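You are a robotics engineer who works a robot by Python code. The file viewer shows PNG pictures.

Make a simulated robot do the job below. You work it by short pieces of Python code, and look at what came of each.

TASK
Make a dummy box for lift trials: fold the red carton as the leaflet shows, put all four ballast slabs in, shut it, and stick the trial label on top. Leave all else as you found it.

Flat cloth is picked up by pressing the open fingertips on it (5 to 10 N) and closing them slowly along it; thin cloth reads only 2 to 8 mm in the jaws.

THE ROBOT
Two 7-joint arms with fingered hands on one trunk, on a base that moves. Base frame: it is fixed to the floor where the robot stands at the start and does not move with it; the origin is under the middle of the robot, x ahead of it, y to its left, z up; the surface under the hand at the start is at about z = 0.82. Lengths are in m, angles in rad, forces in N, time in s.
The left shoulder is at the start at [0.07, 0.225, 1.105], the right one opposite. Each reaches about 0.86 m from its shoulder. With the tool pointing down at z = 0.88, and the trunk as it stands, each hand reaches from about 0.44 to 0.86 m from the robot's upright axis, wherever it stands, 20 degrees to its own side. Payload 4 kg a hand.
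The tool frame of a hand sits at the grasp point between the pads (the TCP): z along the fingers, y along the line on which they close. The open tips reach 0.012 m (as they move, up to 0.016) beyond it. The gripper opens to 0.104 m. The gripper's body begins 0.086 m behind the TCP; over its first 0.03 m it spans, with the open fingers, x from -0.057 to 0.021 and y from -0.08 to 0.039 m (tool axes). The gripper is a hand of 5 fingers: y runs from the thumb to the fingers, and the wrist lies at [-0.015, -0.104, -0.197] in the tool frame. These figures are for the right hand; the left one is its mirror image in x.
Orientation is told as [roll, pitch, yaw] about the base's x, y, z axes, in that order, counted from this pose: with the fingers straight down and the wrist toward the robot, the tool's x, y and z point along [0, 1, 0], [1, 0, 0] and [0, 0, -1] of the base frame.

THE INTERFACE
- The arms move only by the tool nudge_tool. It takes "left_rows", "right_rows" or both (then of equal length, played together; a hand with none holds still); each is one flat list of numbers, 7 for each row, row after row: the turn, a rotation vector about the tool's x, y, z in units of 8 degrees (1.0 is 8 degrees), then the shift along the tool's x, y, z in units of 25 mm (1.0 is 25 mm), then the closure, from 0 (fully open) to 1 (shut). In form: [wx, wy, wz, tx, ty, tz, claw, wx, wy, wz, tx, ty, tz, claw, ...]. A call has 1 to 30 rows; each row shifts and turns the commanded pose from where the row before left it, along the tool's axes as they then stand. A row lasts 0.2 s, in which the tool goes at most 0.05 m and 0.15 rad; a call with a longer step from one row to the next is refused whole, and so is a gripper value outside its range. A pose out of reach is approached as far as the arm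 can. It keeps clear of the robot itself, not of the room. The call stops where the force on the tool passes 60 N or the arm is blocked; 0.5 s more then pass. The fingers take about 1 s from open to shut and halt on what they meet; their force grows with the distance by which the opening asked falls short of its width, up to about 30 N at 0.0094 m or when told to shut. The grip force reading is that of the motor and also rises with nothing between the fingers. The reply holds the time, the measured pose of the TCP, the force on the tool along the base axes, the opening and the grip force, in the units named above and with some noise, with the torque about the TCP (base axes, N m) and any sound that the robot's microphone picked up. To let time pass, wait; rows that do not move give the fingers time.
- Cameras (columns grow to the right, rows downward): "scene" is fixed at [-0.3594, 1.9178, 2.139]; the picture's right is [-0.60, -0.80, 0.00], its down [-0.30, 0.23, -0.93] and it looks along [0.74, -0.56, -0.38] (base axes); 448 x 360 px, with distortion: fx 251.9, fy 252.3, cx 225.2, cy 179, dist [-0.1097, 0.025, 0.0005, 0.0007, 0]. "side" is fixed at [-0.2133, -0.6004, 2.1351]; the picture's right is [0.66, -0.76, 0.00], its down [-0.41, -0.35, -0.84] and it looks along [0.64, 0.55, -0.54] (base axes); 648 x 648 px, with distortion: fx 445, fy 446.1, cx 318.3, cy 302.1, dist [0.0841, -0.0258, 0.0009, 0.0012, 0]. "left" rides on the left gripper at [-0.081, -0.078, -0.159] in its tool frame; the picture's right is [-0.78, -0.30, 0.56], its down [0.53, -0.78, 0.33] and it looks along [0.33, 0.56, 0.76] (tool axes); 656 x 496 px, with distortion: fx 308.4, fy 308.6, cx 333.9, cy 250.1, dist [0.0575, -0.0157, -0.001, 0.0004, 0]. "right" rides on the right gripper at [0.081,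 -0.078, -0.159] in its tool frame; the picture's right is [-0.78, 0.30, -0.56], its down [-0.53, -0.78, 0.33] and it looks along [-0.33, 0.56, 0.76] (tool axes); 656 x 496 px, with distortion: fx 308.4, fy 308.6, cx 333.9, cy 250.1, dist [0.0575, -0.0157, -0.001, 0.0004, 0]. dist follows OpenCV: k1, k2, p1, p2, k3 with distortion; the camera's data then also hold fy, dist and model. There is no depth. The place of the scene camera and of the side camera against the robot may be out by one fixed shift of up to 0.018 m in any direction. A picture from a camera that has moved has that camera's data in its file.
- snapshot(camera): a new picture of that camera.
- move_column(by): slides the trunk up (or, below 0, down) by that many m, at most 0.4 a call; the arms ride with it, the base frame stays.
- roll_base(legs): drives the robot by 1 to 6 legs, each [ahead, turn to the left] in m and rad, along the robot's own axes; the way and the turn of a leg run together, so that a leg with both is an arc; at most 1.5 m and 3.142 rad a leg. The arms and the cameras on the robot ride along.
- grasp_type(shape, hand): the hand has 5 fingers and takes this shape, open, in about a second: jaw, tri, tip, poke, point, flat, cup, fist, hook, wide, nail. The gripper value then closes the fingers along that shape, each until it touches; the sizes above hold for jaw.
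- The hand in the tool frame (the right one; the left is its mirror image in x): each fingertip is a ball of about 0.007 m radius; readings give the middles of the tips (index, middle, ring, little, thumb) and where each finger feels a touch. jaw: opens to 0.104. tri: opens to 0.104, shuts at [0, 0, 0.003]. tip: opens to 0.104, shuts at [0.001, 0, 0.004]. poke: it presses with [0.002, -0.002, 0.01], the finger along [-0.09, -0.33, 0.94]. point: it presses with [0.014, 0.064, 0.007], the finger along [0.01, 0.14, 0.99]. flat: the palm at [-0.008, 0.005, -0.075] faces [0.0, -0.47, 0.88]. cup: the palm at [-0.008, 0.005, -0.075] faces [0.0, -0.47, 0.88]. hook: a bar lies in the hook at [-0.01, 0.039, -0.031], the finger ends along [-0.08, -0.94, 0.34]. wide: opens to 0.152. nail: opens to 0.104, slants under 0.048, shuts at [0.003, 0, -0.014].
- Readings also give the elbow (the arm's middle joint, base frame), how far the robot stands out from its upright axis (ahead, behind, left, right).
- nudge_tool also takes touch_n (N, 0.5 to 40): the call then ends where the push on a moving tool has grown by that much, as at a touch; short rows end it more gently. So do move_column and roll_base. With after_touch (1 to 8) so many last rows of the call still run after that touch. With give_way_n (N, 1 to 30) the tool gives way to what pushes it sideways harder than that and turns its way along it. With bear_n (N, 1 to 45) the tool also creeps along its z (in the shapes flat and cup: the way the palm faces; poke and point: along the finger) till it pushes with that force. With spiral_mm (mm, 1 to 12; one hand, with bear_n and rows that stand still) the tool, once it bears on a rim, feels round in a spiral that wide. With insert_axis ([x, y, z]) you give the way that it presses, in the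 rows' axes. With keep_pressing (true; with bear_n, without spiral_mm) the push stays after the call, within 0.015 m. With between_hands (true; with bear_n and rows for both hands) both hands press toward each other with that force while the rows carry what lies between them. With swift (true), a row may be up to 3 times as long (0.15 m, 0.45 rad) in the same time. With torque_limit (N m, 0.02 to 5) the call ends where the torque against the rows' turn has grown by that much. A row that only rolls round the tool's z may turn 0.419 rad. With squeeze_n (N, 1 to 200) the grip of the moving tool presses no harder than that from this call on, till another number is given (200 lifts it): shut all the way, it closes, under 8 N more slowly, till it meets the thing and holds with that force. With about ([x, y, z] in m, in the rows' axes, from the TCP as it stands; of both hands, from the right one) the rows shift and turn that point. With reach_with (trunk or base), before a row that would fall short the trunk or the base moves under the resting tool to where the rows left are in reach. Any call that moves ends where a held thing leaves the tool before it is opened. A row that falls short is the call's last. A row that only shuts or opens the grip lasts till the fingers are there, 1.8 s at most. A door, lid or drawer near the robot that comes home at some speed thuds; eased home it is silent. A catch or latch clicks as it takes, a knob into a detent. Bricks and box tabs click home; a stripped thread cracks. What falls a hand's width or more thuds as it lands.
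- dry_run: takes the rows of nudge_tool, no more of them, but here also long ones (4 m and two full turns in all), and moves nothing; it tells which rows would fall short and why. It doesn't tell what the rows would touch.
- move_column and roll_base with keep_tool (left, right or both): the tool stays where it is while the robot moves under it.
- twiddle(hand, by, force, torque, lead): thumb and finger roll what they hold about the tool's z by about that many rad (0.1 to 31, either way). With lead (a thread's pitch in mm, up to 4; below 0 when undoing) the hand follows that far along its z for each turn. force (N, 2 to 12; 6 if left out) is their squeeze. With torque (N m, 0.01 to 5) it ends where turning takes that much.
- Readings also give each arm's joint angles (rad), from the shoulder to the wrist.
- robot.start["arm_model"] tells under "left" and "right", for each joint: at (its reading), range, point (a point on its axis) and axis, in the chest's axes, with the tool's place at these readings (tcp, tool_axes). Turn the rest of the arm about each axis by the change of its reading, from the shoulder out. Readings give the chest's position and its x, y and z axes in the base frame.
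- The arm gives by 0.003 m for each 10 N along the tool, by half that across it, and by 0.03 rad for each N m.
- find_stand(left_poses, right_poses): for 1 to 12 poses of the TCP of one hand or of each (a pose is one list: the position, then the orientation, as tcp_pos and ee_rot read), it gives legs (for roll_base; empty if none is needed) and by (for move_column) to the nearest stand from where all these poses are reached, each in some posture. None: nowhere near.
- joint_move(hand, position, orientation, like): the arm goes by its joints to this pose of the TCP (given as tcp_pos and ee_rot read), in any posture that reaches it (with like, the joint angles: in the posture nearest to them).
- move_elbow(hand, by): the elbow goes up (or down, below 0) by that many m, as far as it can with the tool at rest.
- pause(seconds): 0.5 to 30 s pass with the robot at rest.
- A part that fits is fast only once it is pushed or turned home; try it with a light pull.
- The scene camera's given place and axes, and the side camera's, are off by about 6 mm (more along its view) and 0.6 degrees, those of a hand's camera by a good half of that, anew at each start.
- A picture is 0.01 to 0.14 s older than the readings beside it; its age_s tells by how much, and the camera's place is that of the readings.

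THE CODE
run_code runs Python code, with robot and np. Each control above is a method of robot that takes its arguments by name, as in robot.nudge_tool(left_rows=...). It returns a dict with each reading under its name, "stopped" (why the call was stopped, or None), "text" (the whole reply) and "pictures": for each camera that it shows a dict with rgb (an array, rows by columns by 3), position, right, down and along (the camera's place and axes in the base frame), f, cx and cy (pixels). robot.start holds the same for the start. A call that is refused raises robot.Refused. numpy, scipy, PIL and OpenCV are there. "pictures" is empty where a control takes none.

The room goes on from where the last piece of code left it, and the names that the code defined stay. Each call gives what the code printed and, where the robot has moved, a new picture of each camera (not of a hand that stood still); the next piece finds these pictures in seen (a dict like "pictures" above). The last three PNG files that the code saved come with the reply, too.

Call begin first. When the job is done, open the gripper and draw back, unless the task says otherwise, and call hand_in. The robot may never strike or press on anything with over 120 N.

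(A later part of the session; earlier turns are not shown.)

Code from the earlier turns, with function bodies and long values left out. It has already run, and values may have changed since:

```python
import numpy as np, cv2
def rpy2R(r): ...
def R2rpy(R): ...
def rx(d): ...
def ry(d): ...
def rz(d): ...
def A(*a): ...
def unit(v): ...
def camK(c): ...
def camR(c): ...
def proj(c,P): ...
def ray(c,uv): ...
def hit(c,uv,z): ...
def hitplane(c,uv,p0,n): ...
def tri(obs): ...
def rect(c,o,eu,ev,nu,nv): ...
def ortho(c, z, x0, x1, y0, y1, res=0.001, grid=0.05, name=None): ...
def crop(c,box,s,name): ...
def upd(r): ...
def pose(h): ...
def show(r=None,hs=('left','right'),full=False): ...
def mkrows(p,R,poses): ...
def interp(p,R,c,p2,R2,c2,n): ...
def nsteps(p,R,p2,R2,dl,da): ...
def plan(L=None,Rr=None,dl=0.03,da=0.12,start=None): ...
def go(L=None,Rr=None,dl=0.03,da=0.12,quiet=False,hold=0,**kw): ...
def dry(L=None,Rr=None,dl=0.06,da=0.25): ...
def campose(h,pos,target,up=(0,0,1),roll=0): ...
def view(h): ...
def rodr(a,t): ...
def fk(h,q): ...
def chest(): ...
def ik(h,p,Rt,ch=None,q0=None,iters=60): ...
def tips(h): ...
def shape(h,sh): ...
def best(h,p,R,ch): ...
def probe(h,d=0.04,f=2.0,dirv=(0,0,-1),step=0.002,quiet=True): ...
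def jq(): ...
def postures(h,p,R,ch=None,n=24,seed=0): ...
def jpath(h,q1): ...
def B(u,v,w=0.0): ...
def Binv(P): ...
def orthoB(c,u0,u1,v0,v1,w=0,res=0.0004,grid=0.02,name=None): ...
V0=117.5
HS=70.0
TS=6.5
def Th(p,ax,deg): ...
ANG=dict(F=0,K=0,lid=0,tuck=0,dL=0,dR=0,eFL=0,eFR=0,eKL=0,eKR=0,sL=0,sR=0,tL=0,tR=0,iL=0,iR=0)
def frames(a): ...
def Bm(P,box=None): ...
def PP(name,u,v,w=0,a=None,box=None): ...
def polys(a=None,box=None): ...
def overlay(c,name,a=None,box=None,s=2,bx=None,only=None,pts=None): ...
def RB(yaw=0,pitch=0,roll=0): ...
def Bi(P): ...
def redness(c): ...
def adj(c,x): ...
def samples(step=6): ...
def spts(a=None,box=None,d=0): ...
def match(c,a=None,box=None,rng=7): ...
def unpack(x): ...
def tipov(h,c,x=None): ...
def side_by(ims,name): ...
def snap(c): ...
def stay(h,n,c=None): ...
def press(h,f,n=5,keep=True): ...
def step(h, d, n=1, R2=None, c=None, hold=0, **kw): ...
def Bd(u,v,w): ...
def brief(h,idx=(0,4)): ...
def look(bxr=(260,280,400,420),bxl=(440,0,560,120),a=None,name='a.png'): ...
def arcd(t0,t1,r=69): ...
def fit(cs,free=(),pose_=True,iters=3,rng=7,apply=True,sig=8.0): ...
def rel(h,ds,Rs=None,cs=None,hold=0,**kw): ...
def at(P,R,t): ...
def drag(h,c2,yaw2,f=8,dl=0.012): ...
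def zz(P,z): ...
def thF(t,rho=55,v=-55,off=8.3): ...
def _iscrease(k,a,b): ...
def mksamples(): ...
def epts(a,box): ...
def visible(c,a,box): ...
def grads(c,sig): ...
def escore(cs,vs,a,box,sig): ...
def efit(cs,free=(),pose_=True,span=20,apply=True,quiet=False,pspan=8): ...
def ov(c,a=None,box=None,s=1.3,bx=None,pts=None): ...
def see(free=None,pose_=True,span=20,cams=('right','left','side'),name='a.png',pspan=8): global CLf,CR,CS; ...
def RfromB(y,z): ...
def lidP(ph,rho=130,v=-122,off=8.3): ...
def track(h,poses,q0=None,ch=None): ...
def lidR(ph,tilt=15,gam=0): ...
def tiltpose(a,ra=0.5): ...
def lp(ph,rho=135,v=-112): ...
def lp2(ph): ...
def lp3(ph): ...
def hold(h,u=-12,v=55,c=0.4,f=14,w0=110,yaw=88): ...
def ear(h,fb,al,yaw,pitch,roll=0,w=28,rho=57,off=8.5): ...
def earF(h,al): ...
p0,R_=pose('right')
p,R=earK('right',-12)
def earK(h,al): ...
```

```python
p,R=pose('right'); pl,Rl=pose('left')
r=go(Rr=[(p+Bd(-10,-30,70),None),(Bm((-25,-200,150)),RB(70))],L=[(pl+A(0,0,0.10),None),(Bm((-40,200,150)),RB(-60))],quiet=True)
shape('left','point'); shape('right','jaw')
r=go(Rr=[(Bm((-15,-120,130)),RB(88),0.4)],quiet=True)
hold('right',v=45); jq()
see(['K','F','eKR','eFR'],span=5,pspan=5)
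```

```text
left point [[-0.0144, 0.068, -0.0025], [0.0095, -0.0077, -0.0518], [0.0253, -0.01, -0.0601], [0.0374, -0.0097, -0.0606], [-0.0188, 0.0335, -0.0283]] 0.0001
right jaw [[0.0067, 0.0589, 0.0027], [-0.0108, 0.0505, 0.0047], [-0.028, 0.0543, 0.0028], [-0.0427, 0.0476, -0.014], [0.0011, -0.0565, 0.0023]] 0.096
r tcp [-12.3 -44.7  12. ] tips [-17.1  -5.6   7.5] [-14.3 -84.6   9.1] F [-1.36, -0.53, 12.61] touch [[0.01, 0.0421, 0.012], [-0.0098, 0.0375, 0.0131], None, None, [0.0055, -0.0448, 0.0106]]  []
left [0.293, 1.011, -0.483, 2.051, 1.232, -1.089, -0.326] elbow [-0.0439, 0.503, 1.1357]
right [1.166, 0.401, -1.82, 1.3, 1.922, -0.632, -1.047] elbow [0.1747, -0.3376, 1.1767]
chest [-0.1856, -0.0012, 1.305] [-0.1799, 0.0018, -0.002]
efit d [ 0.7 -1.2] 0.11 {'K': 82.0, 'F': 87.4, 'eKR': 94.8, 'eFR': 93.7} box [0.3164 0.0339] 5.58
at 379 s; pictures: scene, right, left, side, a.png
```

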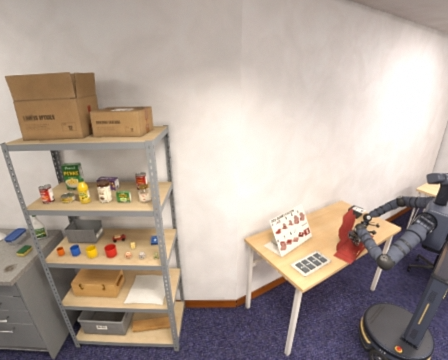

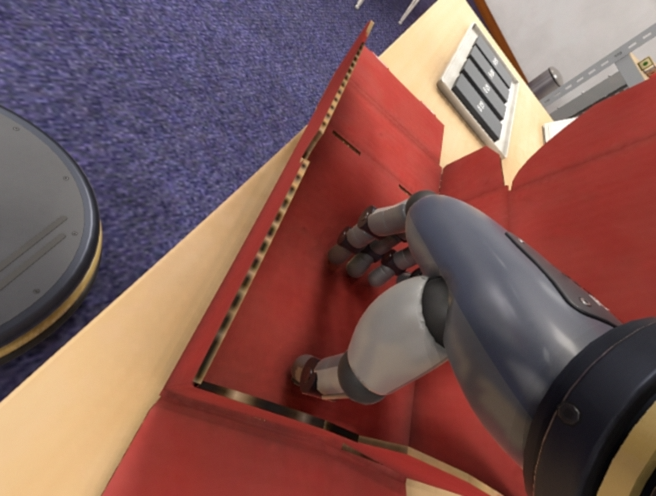

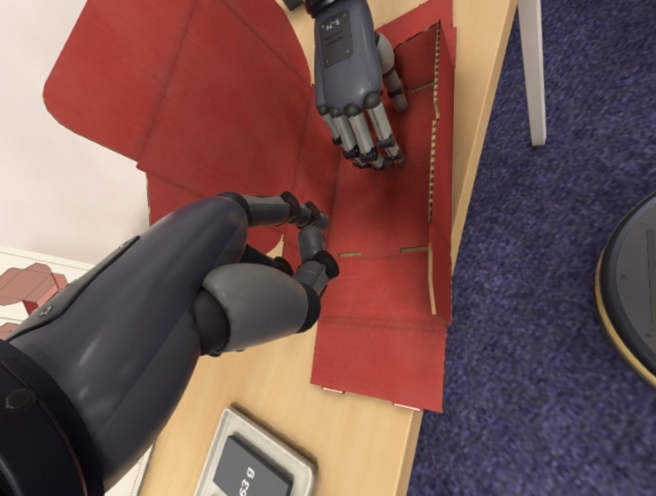

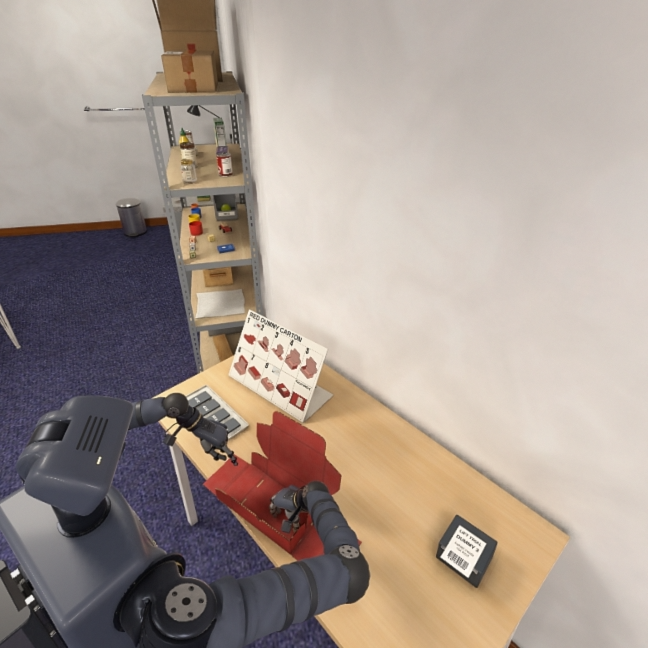

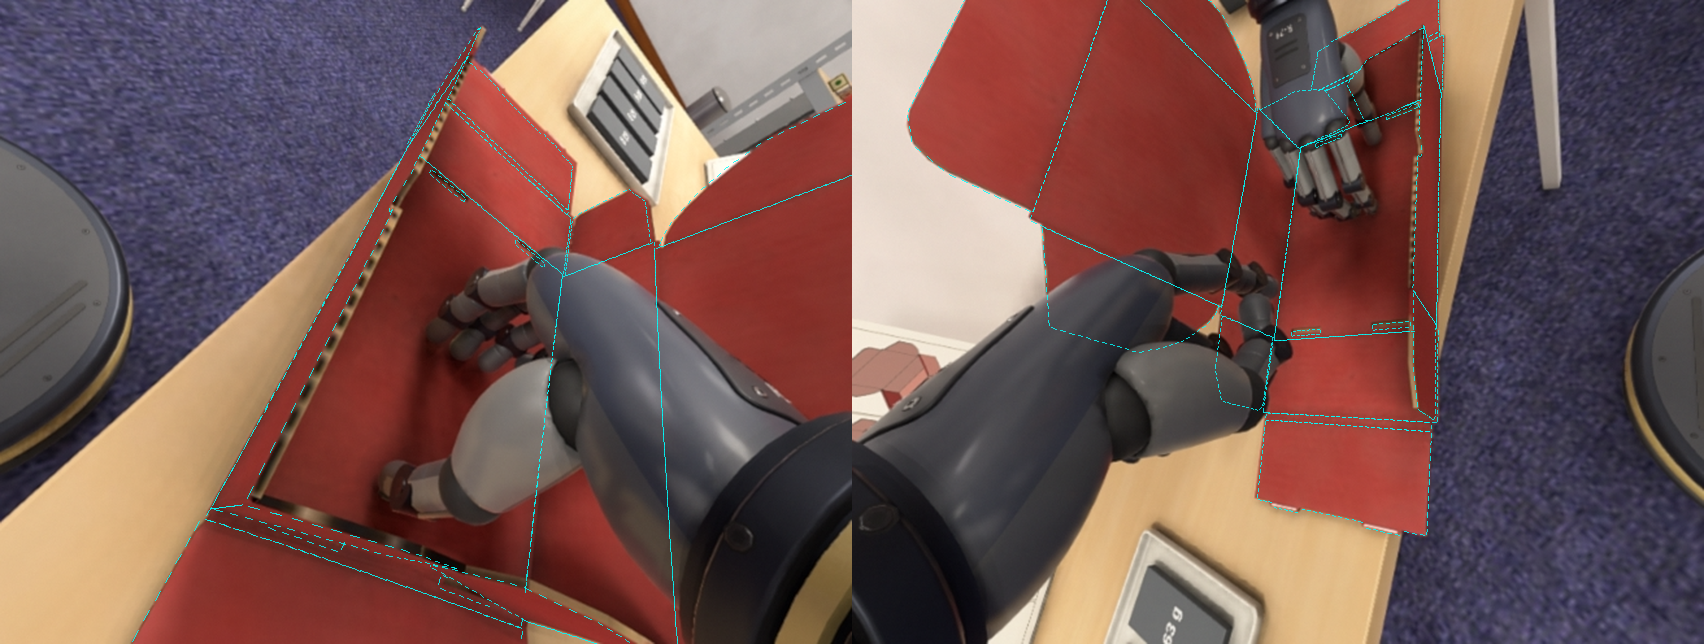

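```python
def earF(h,al): return ear(h,'F',al,np.interp(al,[0,90],[45,88]),-8)
p,R=earF('left',-20)
dry(L=[(p+A(0,0,0.09),R),(p,R)]+[earF('left',a) for a in range(0,140,15)])
r=go(L=[(p+A(0,0,0.09),R),(p,R)],quiet=True); brief('left')
r=go(L=[earF('left',a) for a in list(range(-10,131,10))+[137]],dl=0.012,quiet=True,hold=4); brief('left')
r=go(L=[earF('left',a) for a in (120,105,90,75)],dl=0.012,quiet=True,hold=2); brief('left')
ANG['eFL']=95; see(['eFL','F'],span=12,pspan=4); jq()
```

```text
14 rows: every row is in reach
left fingertips at the last pose, as now bent (base frame): [[0.279, 0.112, 0.849], [0.292, 0.191, 0.897], [0.307, 0.197, 0.901], [0.318, 0.199, 0.905], [0.27, 0.146, 0.871]]
l tcp [-138.5  218.7   18.2] tips [-105.   164.5   27.2] [-132.3  186.9   49.4] F [-0.9, 0.1, -0.4] touch None  []
l tcp [-18.7 143.   20.4] tips [-30.6  80.8  29.8] [-35.5 115.5  51.8] F [0.66, 0.77, 0.17] touch [[-0.0194, 0.0683, 0.0039], None, None, None, None]  []
l tcp [-20.8 201.7  15.9] tips [-25.3 138.5  24.7] [-34.3 172.3  47. ] F [-0.18, -0.03, 0.45] touch None  []
efit d [0.5 0.4] -0.07 {'eFL': 96.2, 'F': 89.3} box [0.3169 0.0344] 5.51
left [0.396, 0.897, -0.777, 1.532, 1.705, -0.913, -1.237] elbow [-0.0168, 0.4736, 1.1078]
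right [1.171, 0.398, -1.826, 1.302, 1.915, -0.634, -1.033] elbow [0.1718, -0.3345, 1.1803]
chest [-0.1855, -0.0007, 1.3043] [-0.1799, 0.0018, -0.002]
at 390 s; pictures: scene, right, left, side, a.png
```

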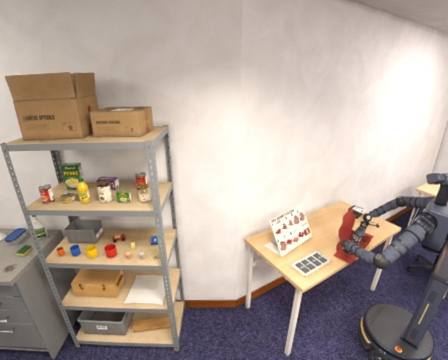

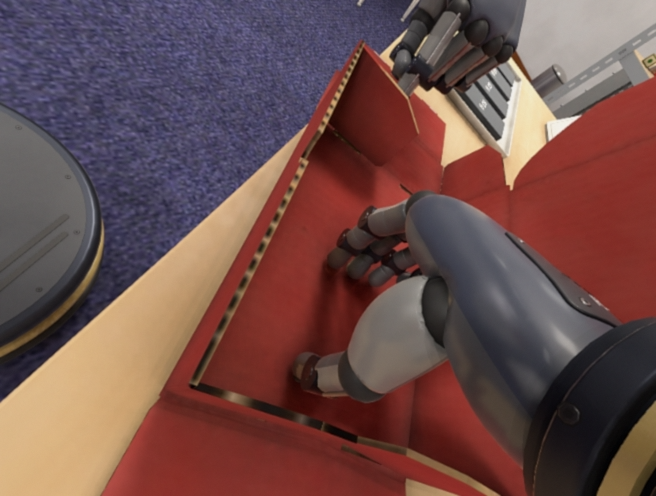

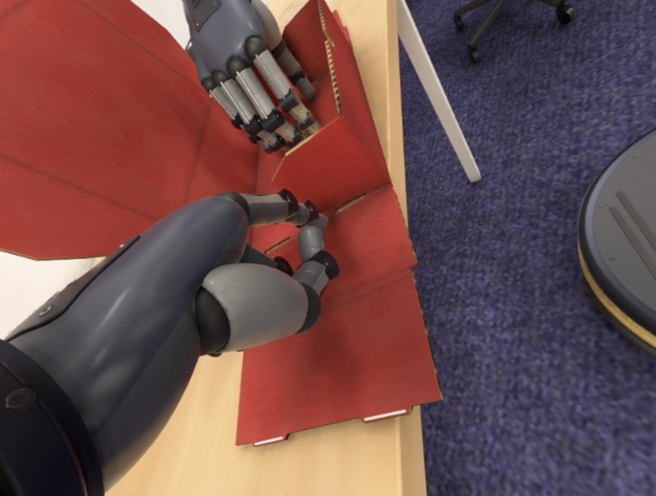

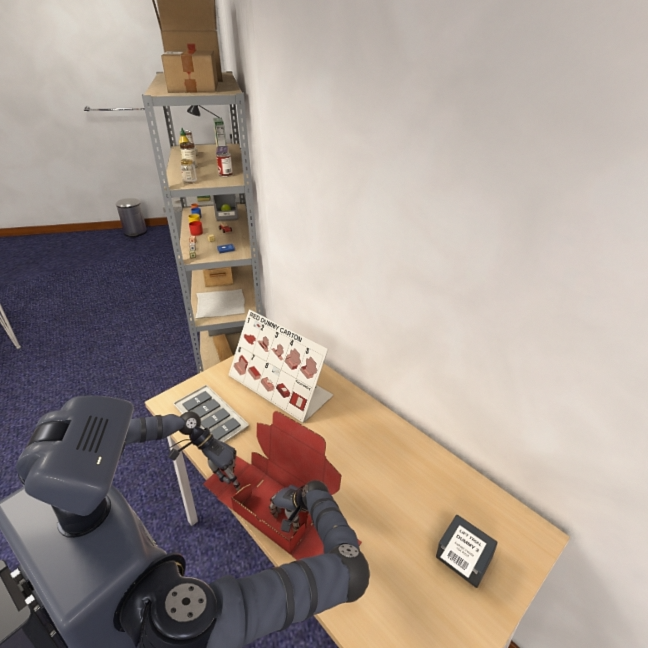

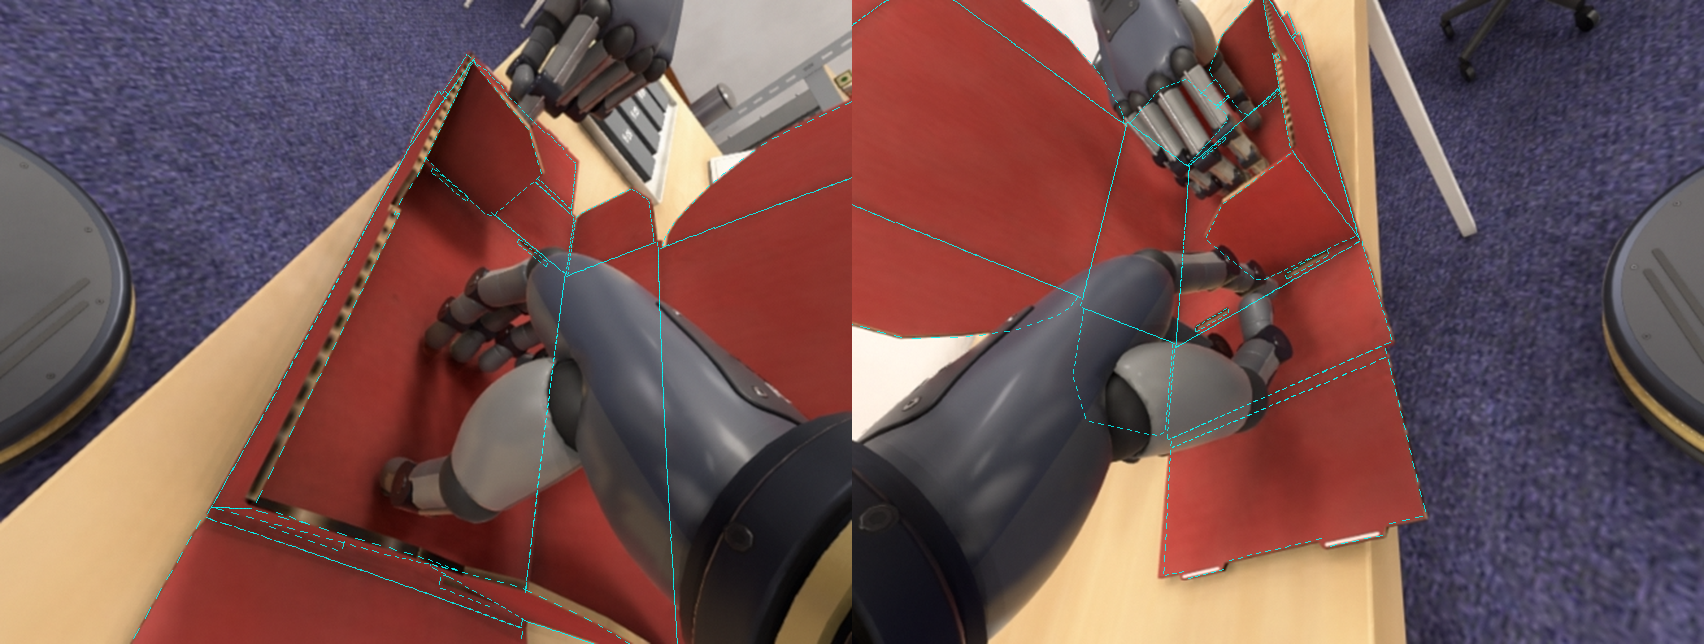

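```python
p0,R_=pose('left'); p,R=earK('left',-17)
r=go(L=[(p0+Bd(0,40,15),None),(p+Bd(-20,75,25),R),(p+Bd(8,45,0),R),(p,R)],quiet=True,touch_n=4); brief('left')
if not r['stopped']:
    r=go(L=[earK('left',a) for a in list(range(-5,136,10))+[142]],dl=0.012,quiet=True,hold=5); brief('left')
    r=go(L=[earK('left',a) for a in (130,115,100,85,72)],dl=0.012,quiet=True,hold=2); brief('left')
    ANG['eKL']=95
see(['eKL','eFL','K','F'],span=10,pspan=4); jq()
```

```text
l tcp [ 43.7 196.5  43. ] tips [101.2 168.7  38.4] [ 76.5 180.7  69.4] F [-0.7, -0.3, -0.4] touch None  []
l tcp [-16.2 110.2  60.4] tips [34.5 74.2 46.5] [12.1 81.6 80.5] F [-0.65, 0.49, 0.43] touch [[-0.0185, 0.0691, -0.004], None, None, None, None]  []
l tcp [-30.  172.6  52.6] tips [ 24.4 140.8  42.7] [  0.6 149.1  75.6] F [-0.04, -0.09, 0.14] touch None  []
efit d [ 0.  -0.2] 0.09 {'eKL': 97.3, 'eFL': 98.1, 'K': 81.3, 'F': 89.3} box [0.3169 0.0342] 5.6
left [0.469, 0.908, -0.892, 1.897, 0.801, -1.044, 0.675] elbow [-0.0069, 0.4776, 1.1195]
right [1.171, 0.398, -1.826, 1.302, 1.915, -0.634, -1.033] elbow [0.1675, -0.3339, 1.1778]
chest [-0.1869, -0.0002, 1.3049] [-0.1799, 0.0018, -0.002]
at 406 s; pictures: scene, left, side, a.png
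```

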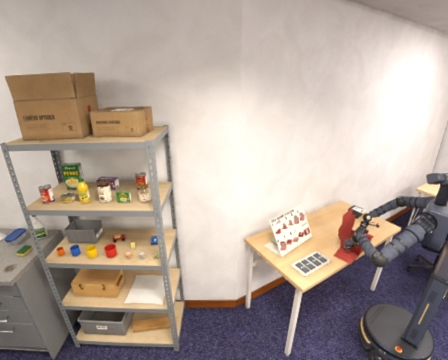

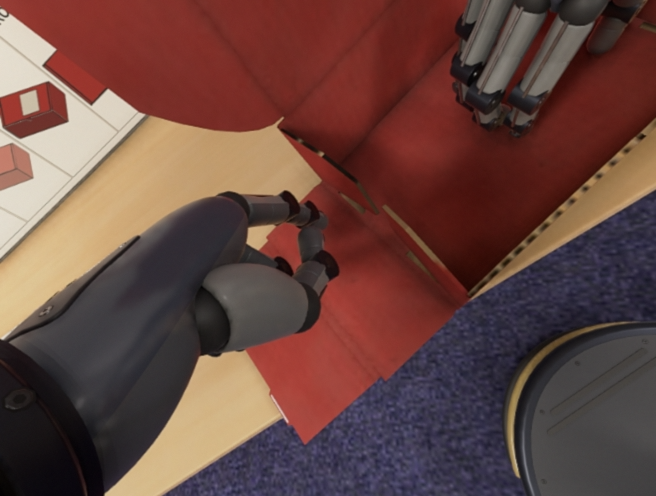

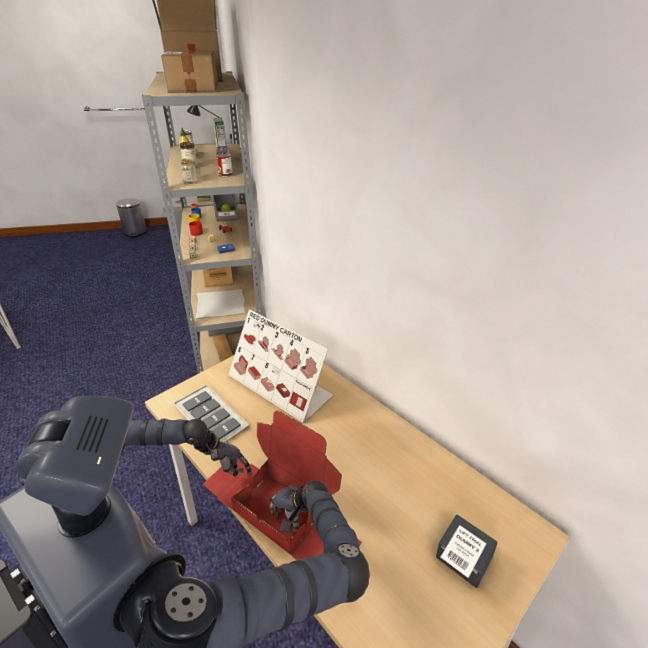

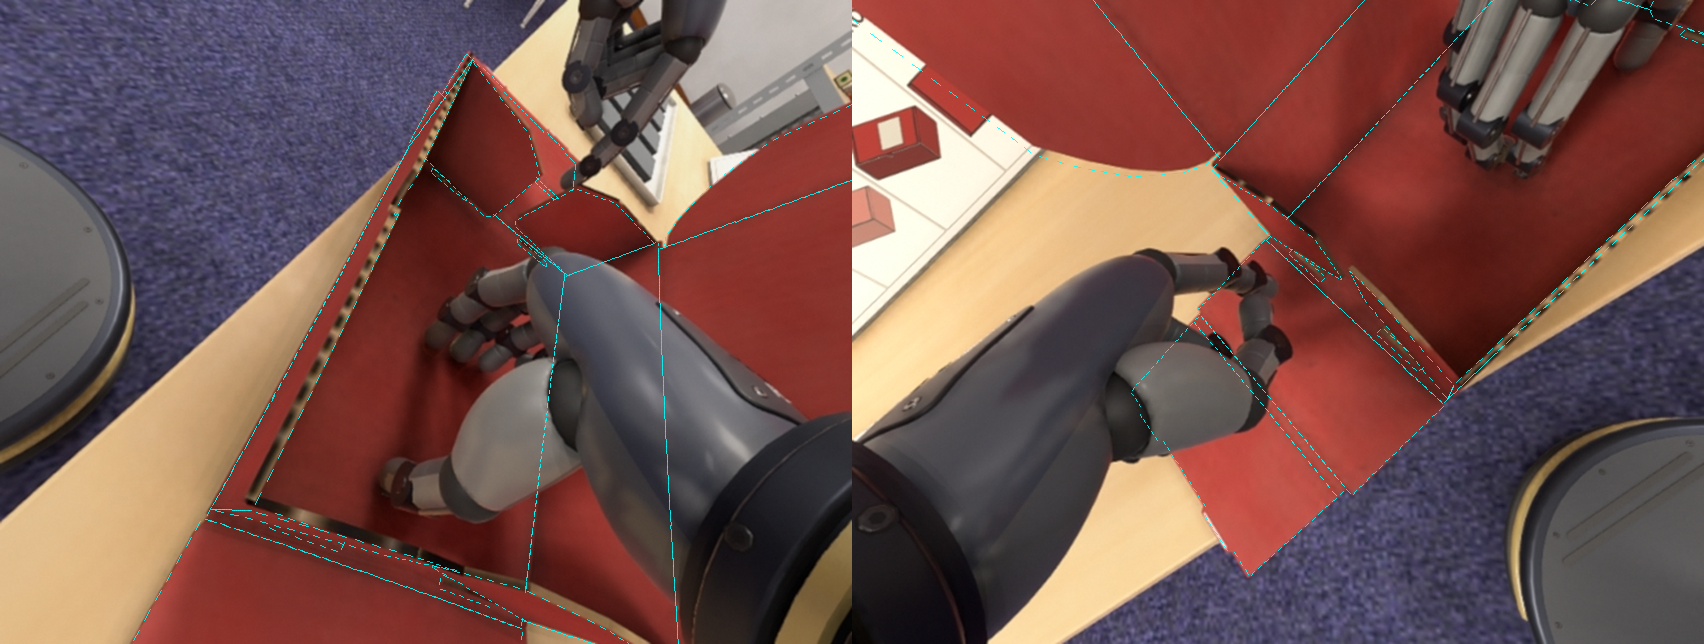

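```python
p0,R_=pose('left')
r=go(L=[(p0+Bd(-10,45,45),None),(Bm((-110,260,110)),RB(-30,-15))],quiet=True)
shape('left','nail'); r=go(L=(None,None,0.56),quiet=True); print(r['left_fingertips'])
THL=A(-0.001,-0.030,-0.0147)
RL=RB(-20,-30)
r=go(L=[(at(Bm((-105,250,45)),RL,THL),RL),(at(Bm((-100,248,-13)),RL,THL),RL)],dl=0.02,quiet=True); brief('left')
r=go(L=[(at(Bm((-62,243,-13)),RL,THL),RL)],dl=0.004,touch_n=2.5,quiet=True); brief('left')
see(None)
```

```text
left nail [[-0.0003, 0.0587, 0.0025], [0.0093, -0.0042, -0.0472], [0.0256, -0.0069, -0.0561], [0.0365, -0.0089, -0.0624], [-0.0006, -0.0546, 0.0028]] 0.0924
[[-0.0013, 0.03, -0.014], [0.0093, -0.0042, -0.0472], [0.0241, -0.0076, -0.0549], [0.0368, -0.0086, -0.0618], [-0.0011, -0.0309, -0.0143]]
l tcp [-67.8 238.  -11.9] tips [-50.2 230.2  15.1] [-99.7 248.7 -14.7] F [0.5, -0.4, 0.7] touch None  []
l tcp [-30.  232.7  -8.7] tips [-12.8 225.   18.5] [-61.9 243.3 -11.9] F [0.5, -0.2, 0.5] touch None  []
at 416 s; pictures: scene, left, side, a.png
```

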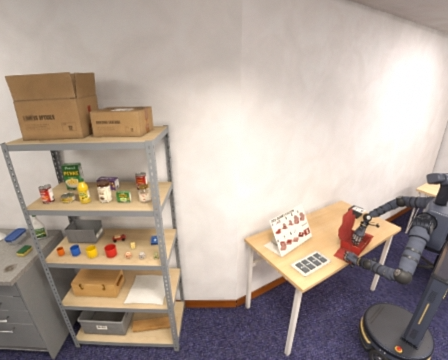

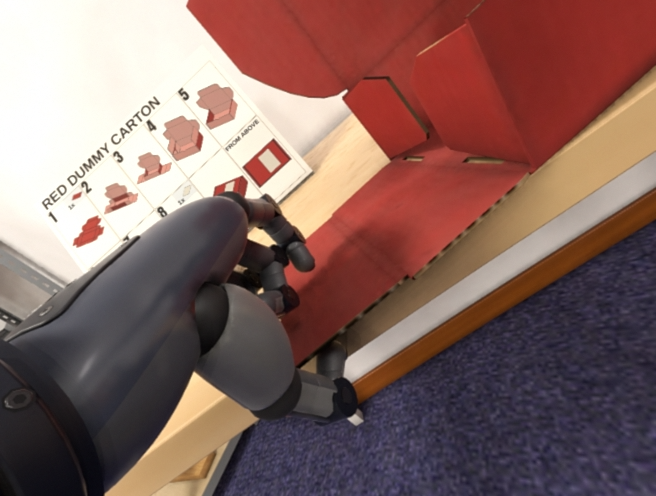

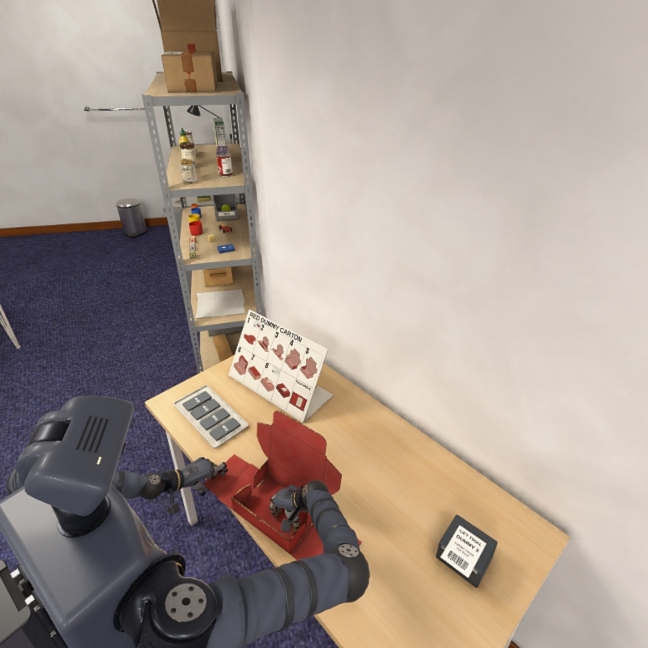

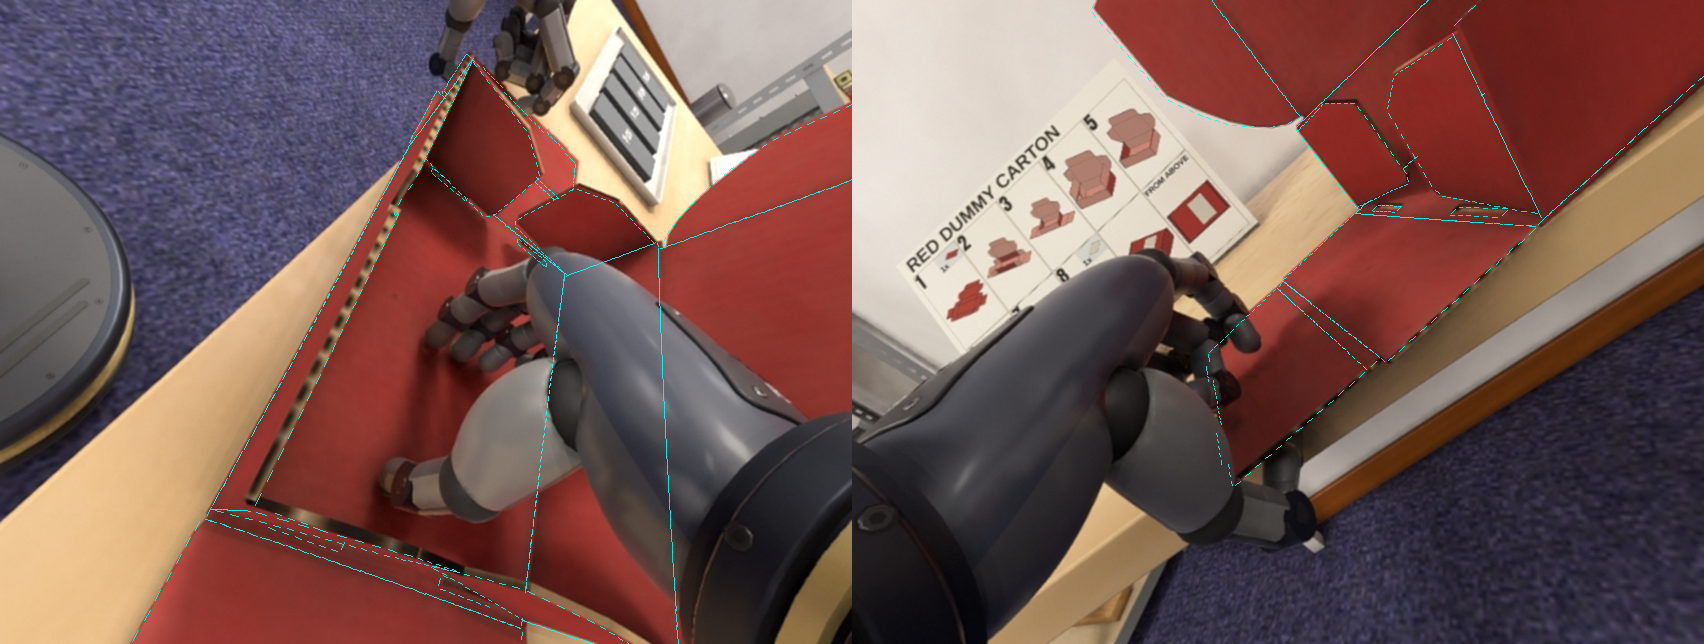

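```python
def thS(g,t,rho=128,u=-20,off=8.3):
    t=np.radians(t); return Bm((u,g*(V0+rho*np.cos(t)+off*np.sin(t)),rho*np.sin(t)-off*np.cos(t)))
press('right',18,3)
wp=[(at(thS(1,4,126,-61),RL,THL),RL),(at(thS(1,12,126,-60),RL,THL),RL)]
r=go(L=wp,dl=0.008,quiet=True,hold=2); brief('left')
wp=[]
for t,u,y in ((16,-54,-35),(20,-46,-55),(24,-34,-75),(28,-22,-88),(35,-20,-88),(42,-20,-88),(50,-20,-88)):
    R=RB(y,-30); wp.append((at(thS(1,t,129,u),R,THL),R))
r=go(L=wp,dl=0.01,quiet=True,hold=2); brief('left'); jq()
ANG.update(sL=45,tL=5,iL=5); see(['sL','tL','iL'],span=10,pspan=4)
```

```text
t=416.3 stopped: None
  right p [ 0.3078 -0.0101  0.834 ] rpy [-0.2 -0.1 93.3] F [-0.5, -1.1, 18.2] T [-0.23, 0.04, -0.03] w 0.0597 g 0.3
   | left_mean force: [-0.4, -0.18, -0.07]
   | right_mean force: [-0.19, -0.84, 17.02]
   | right_still pressing with: 18
   | right_touch: [[0.0102, 0.0386, 0.0118], [-0.0062, 0.0365, 0.0118], -, -, [0.0042, -0.0428, 0.0106]]
   | right joints allow a turn about the tool's z of: [0.175, -1.571]
l tcp [-28.7 232.2  19.9] tips [-11.4 224.3  47. ] [-61.4 243.5  17.2] F [-0.54, -0.08, -0.72] touch [None, None, None, None, [-0.0035, -0.0269, -0.0202]]  []
l tcp [-16.1 172.7  96.5] tips [-16.7 153.7 123.6] [-17.  205.9  94.9] F [-0.19, 0.22, -1.03] touch [None, None, None, None, [-0.0006, -0.0231, -0.0149]]  []
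left [0.337, 0.84, -0.553, 1.471, -1.052, 1.129, 1.593] elbow [-0.0243, 0.4652, 1.0985]
right [1.168, 0.394, -1.824, 1.295, 1.915, -0.635, -1.038] elbow [0.1682, -0.3351, 1.179]
chest [-0.1867, 0.001, 1.3064] [-0.1799, 0.0018, -0.002]
efit d [-0.2  1.4] -0.07 {'sL': 46.4, 'tL': 6.1, 'iL': 5.0} box [0.3166 0.0355] 5.53
at 422 s; pictures: scene, left, side, a.png
```

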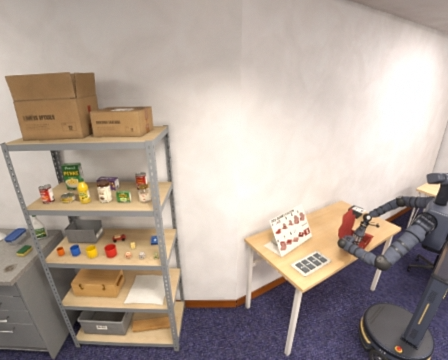

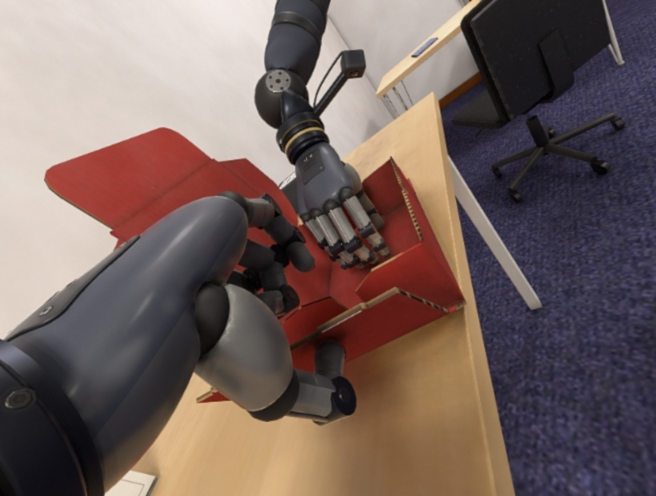

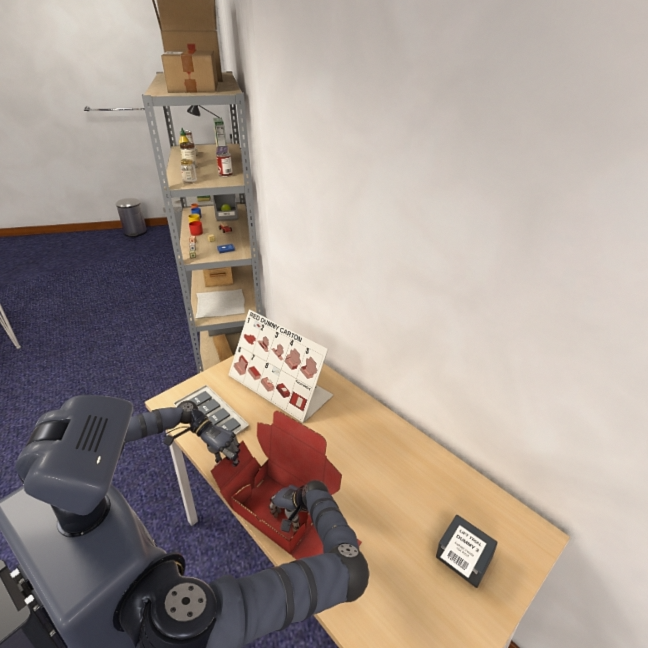

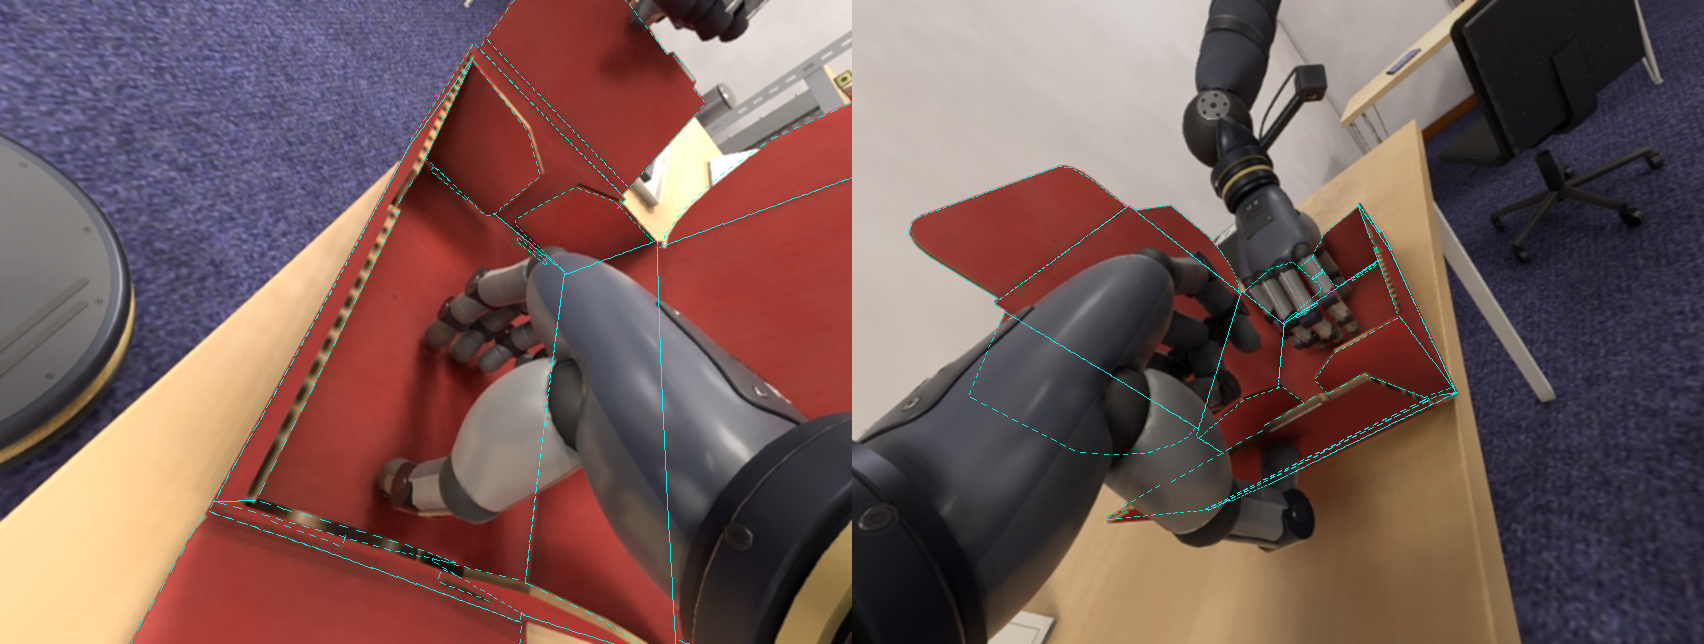

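```python
def e2(d): d=np.radians(d); return A(np.cos(d),np.sin(d))
def flap(g,be,rho2=52,u=-20,off=8.3,s=90):
    q=A(V0,0)+HS*e2(s)+TS*e2(s+be/2)+rho2*e2(s+be)+off*e2(s+be-90); return Bm((u,g*q[0],q[1]))
R=RB(-88,-30)
r=go(L=[(at(thS(1,t,129),R,THL),R) for t in (58,66,74,82,89)]+[(at(flap(1,10),R,THL),R)],dl=0.012,quiet=True,hold=2); brief('left')
ANG.update(sL=89); see(['sL','tL','iL'],span=8,pspan=4,name='a.png')
for be,pt in ((25,-28),(40,-24),(55,-20),(65,-18)):
    R=RB(-88,pt); r=go(L=[(at(flap(1,be),R,THL),R)],dl=0.008,quiet=True,hold=2); brief('left')
ANG.update(sL=90,tL=32,iL=32); see(['sL','tL','iL'],span=20,pspan=4,name='b.png')
```

```text
l tcp [-18.7  83.8 131.8] tips [-19.1  64.8 159. ] [-19.2 118.1 129.8] F [0.15, 0.75, -0.03] touch [None, None, None, None, [0.0026, -0.0255, -0.0067]]  []
efit d [0.  0.5] -0.02 {'sL': 88.4, 'tL': 6.8, 'iL': 5.0} box [0.3165 0.0361] 5.5
l tcp [-17.3  68.3 128.3] tips [-17.9  48.3 154.7] [-19.2 103.2 126.4] F [-0.16, 1.27, 0.22] touch [None, None, None, None, [0.0018, -0.026, -0.0051]]  []
l tcp [-19.   55.9 119.6] tips [-19.6  34.3 144.7] [-20.6  88.4 120.9] F [0.41, 2.11, 0.76] touch [None, None, None, None, [0.0034, -0.0242, -0.0069]]  []
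l tcp [-17.9  42.2 109.4] tips [-18.3  18.8 132.8] [-20.   75.7 113.1] F [-0.1, 1.92, 1.35] touch [None, None, None, None, [0.0013, -0.0263, -0.0057]]  []
l tcp [-16.3  39.2 101.8] tips [-16.7  14.9 124.4] [-18.   72.5 106.8] F [-0.64, 0.74, 1.53] touch [None, None, None, None, [0.0021, -0.0257, -0.006]]  []
efit d [0.3 0.2] -0.02 {'sL': 90.4, 'tL': 31.6, 'iL': 32.0} box [0.3168 0.0362] 5.48
at 429 s; pictures: scene, left, side, a.png, b.png
```

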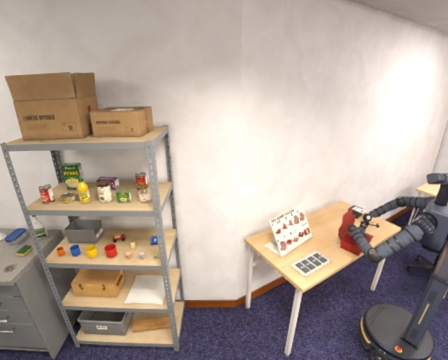

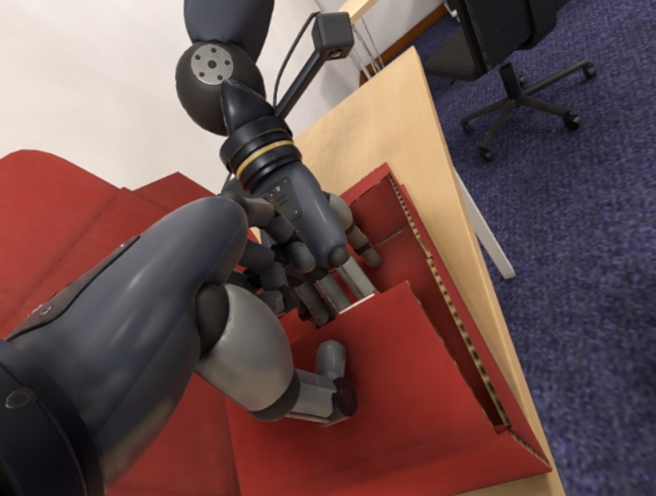

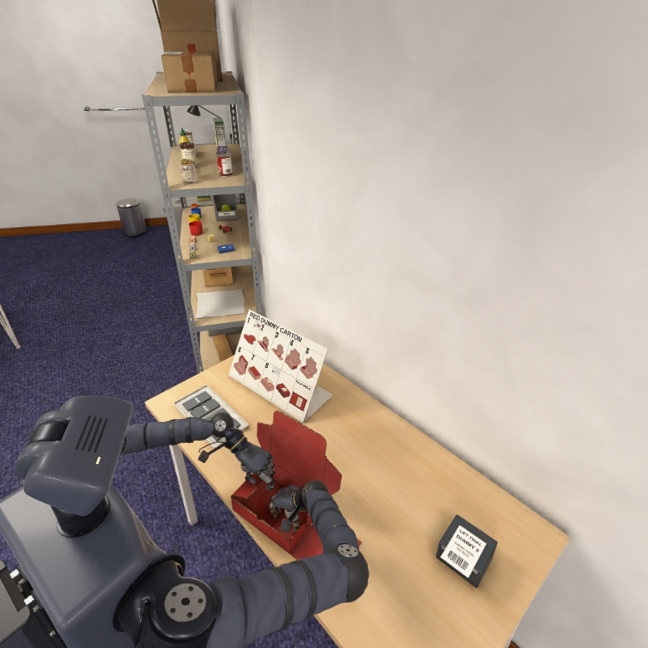

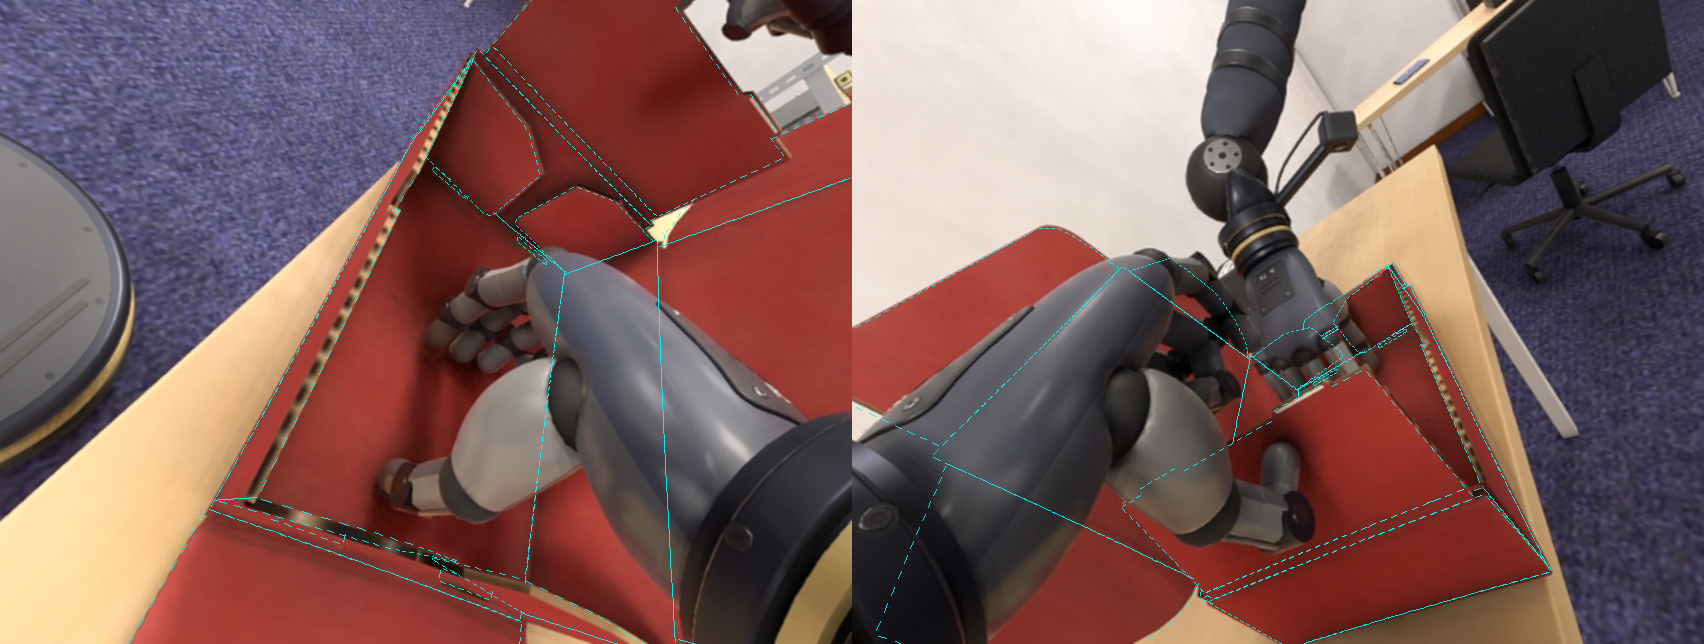

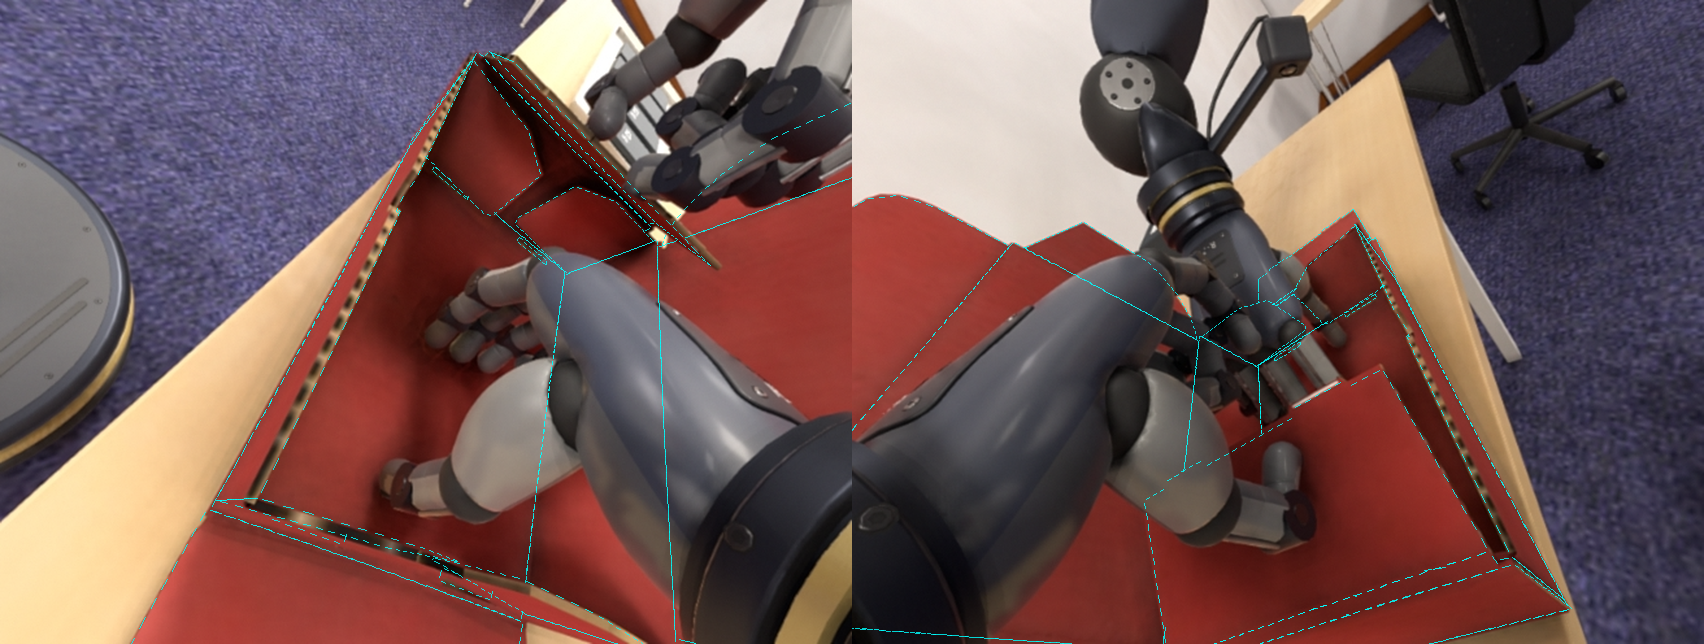

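```python
R=RB(-88,-28)
r=go(L=[(at(flap(1,40),R,THL),R),(at(flap(1,15),R,THL),R),(at(thS(1,80,127),R,THL),R),(at(thS(1,66,127),R,THL),R),(at(Bm((-20,215,105)),R,THL),R),(at(Bm((-20,245,120)),R,THL),R)],dl=0.015,quiet=True); brief('left')
ANG.update(sL=55,tL=10,iL=10); see(['sL','tL','iL'],span=16,pspan=3)
r=go(L=(pose('left')[0]+Bd(0,30,20),None),quiet=True)
shape('left','jaw')
def jawpose(h,T,Fg,u=-15,yaw=90):
    # T, Fg: thumb and finger centres as (|v|,w) in mm
    g=1 if h=='left' else -1; d=A(*Fg)-A(*T); s=np.linalg.norm(d); p=-np.degrees(np.arctan2(d[1],-d[0])); c=float(np.clip(1-(s-15)/104,0,1))
    m=(A(*Fg)+A(*T))/2; R=RB(-g*yaw,p); return (at(Bm((u,g*m[0],m[1])),R,A(0,-0.0005,0.003)),R,c)
def fing(be,rho2=46,s=90,off=8.3): return A(V0,0)+HS*e2(s)+TS*e2(s+be/2)+rho2*e2(s+be)+off*e2(s+be-90)
def rollp(h,be,vT=125.8): return jawpose(h,(vT,np.interp(be,[110,180],[45,27])),fing(be))
p,R,c=rollp('left',60); print(Bi(p),c)
dry(L=[(p+Bd(0,125,0),R,c),(p,R,c)]+[rollp('left',b) for b in (90,120,150,180)])
```

```text
l tcp [-17.2 210.7 117.2] tips [-17.8 190.7 143.7] [-19.  244.3 116.3] F [0.8, -0.1, 0.3] touch None  []
efit d [ 0.  -0.8] -0.12 {'sL': 55.6, 'tL': 10.1, 'iL': 10.0} box [0.3169 0.0354] 5.36
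left jaw [[-0.0058, 0.0579, 0.0019], [0.0117, 0.0514, 0.0041], [0.0282, 0.0508, 0.0016], [0.0432, 0.0477, -0.015], [-0.0019, -0.0576, 0.0016]] 0.092
[-15.  104.2  77.6] 0.40377878749326124
11 rows: every row is in reach
left fingertips at the last pose, as now bent (base frame): [[0.29, 0.09, 0.84], [0.306, 0.098, 0.84], [0.323, 0.1, 0.842], [0.339, 0.1, 0.86], [0.284, 0.206, 0.857]]
at 435 s; pictures: scene, left, side, a.png
```

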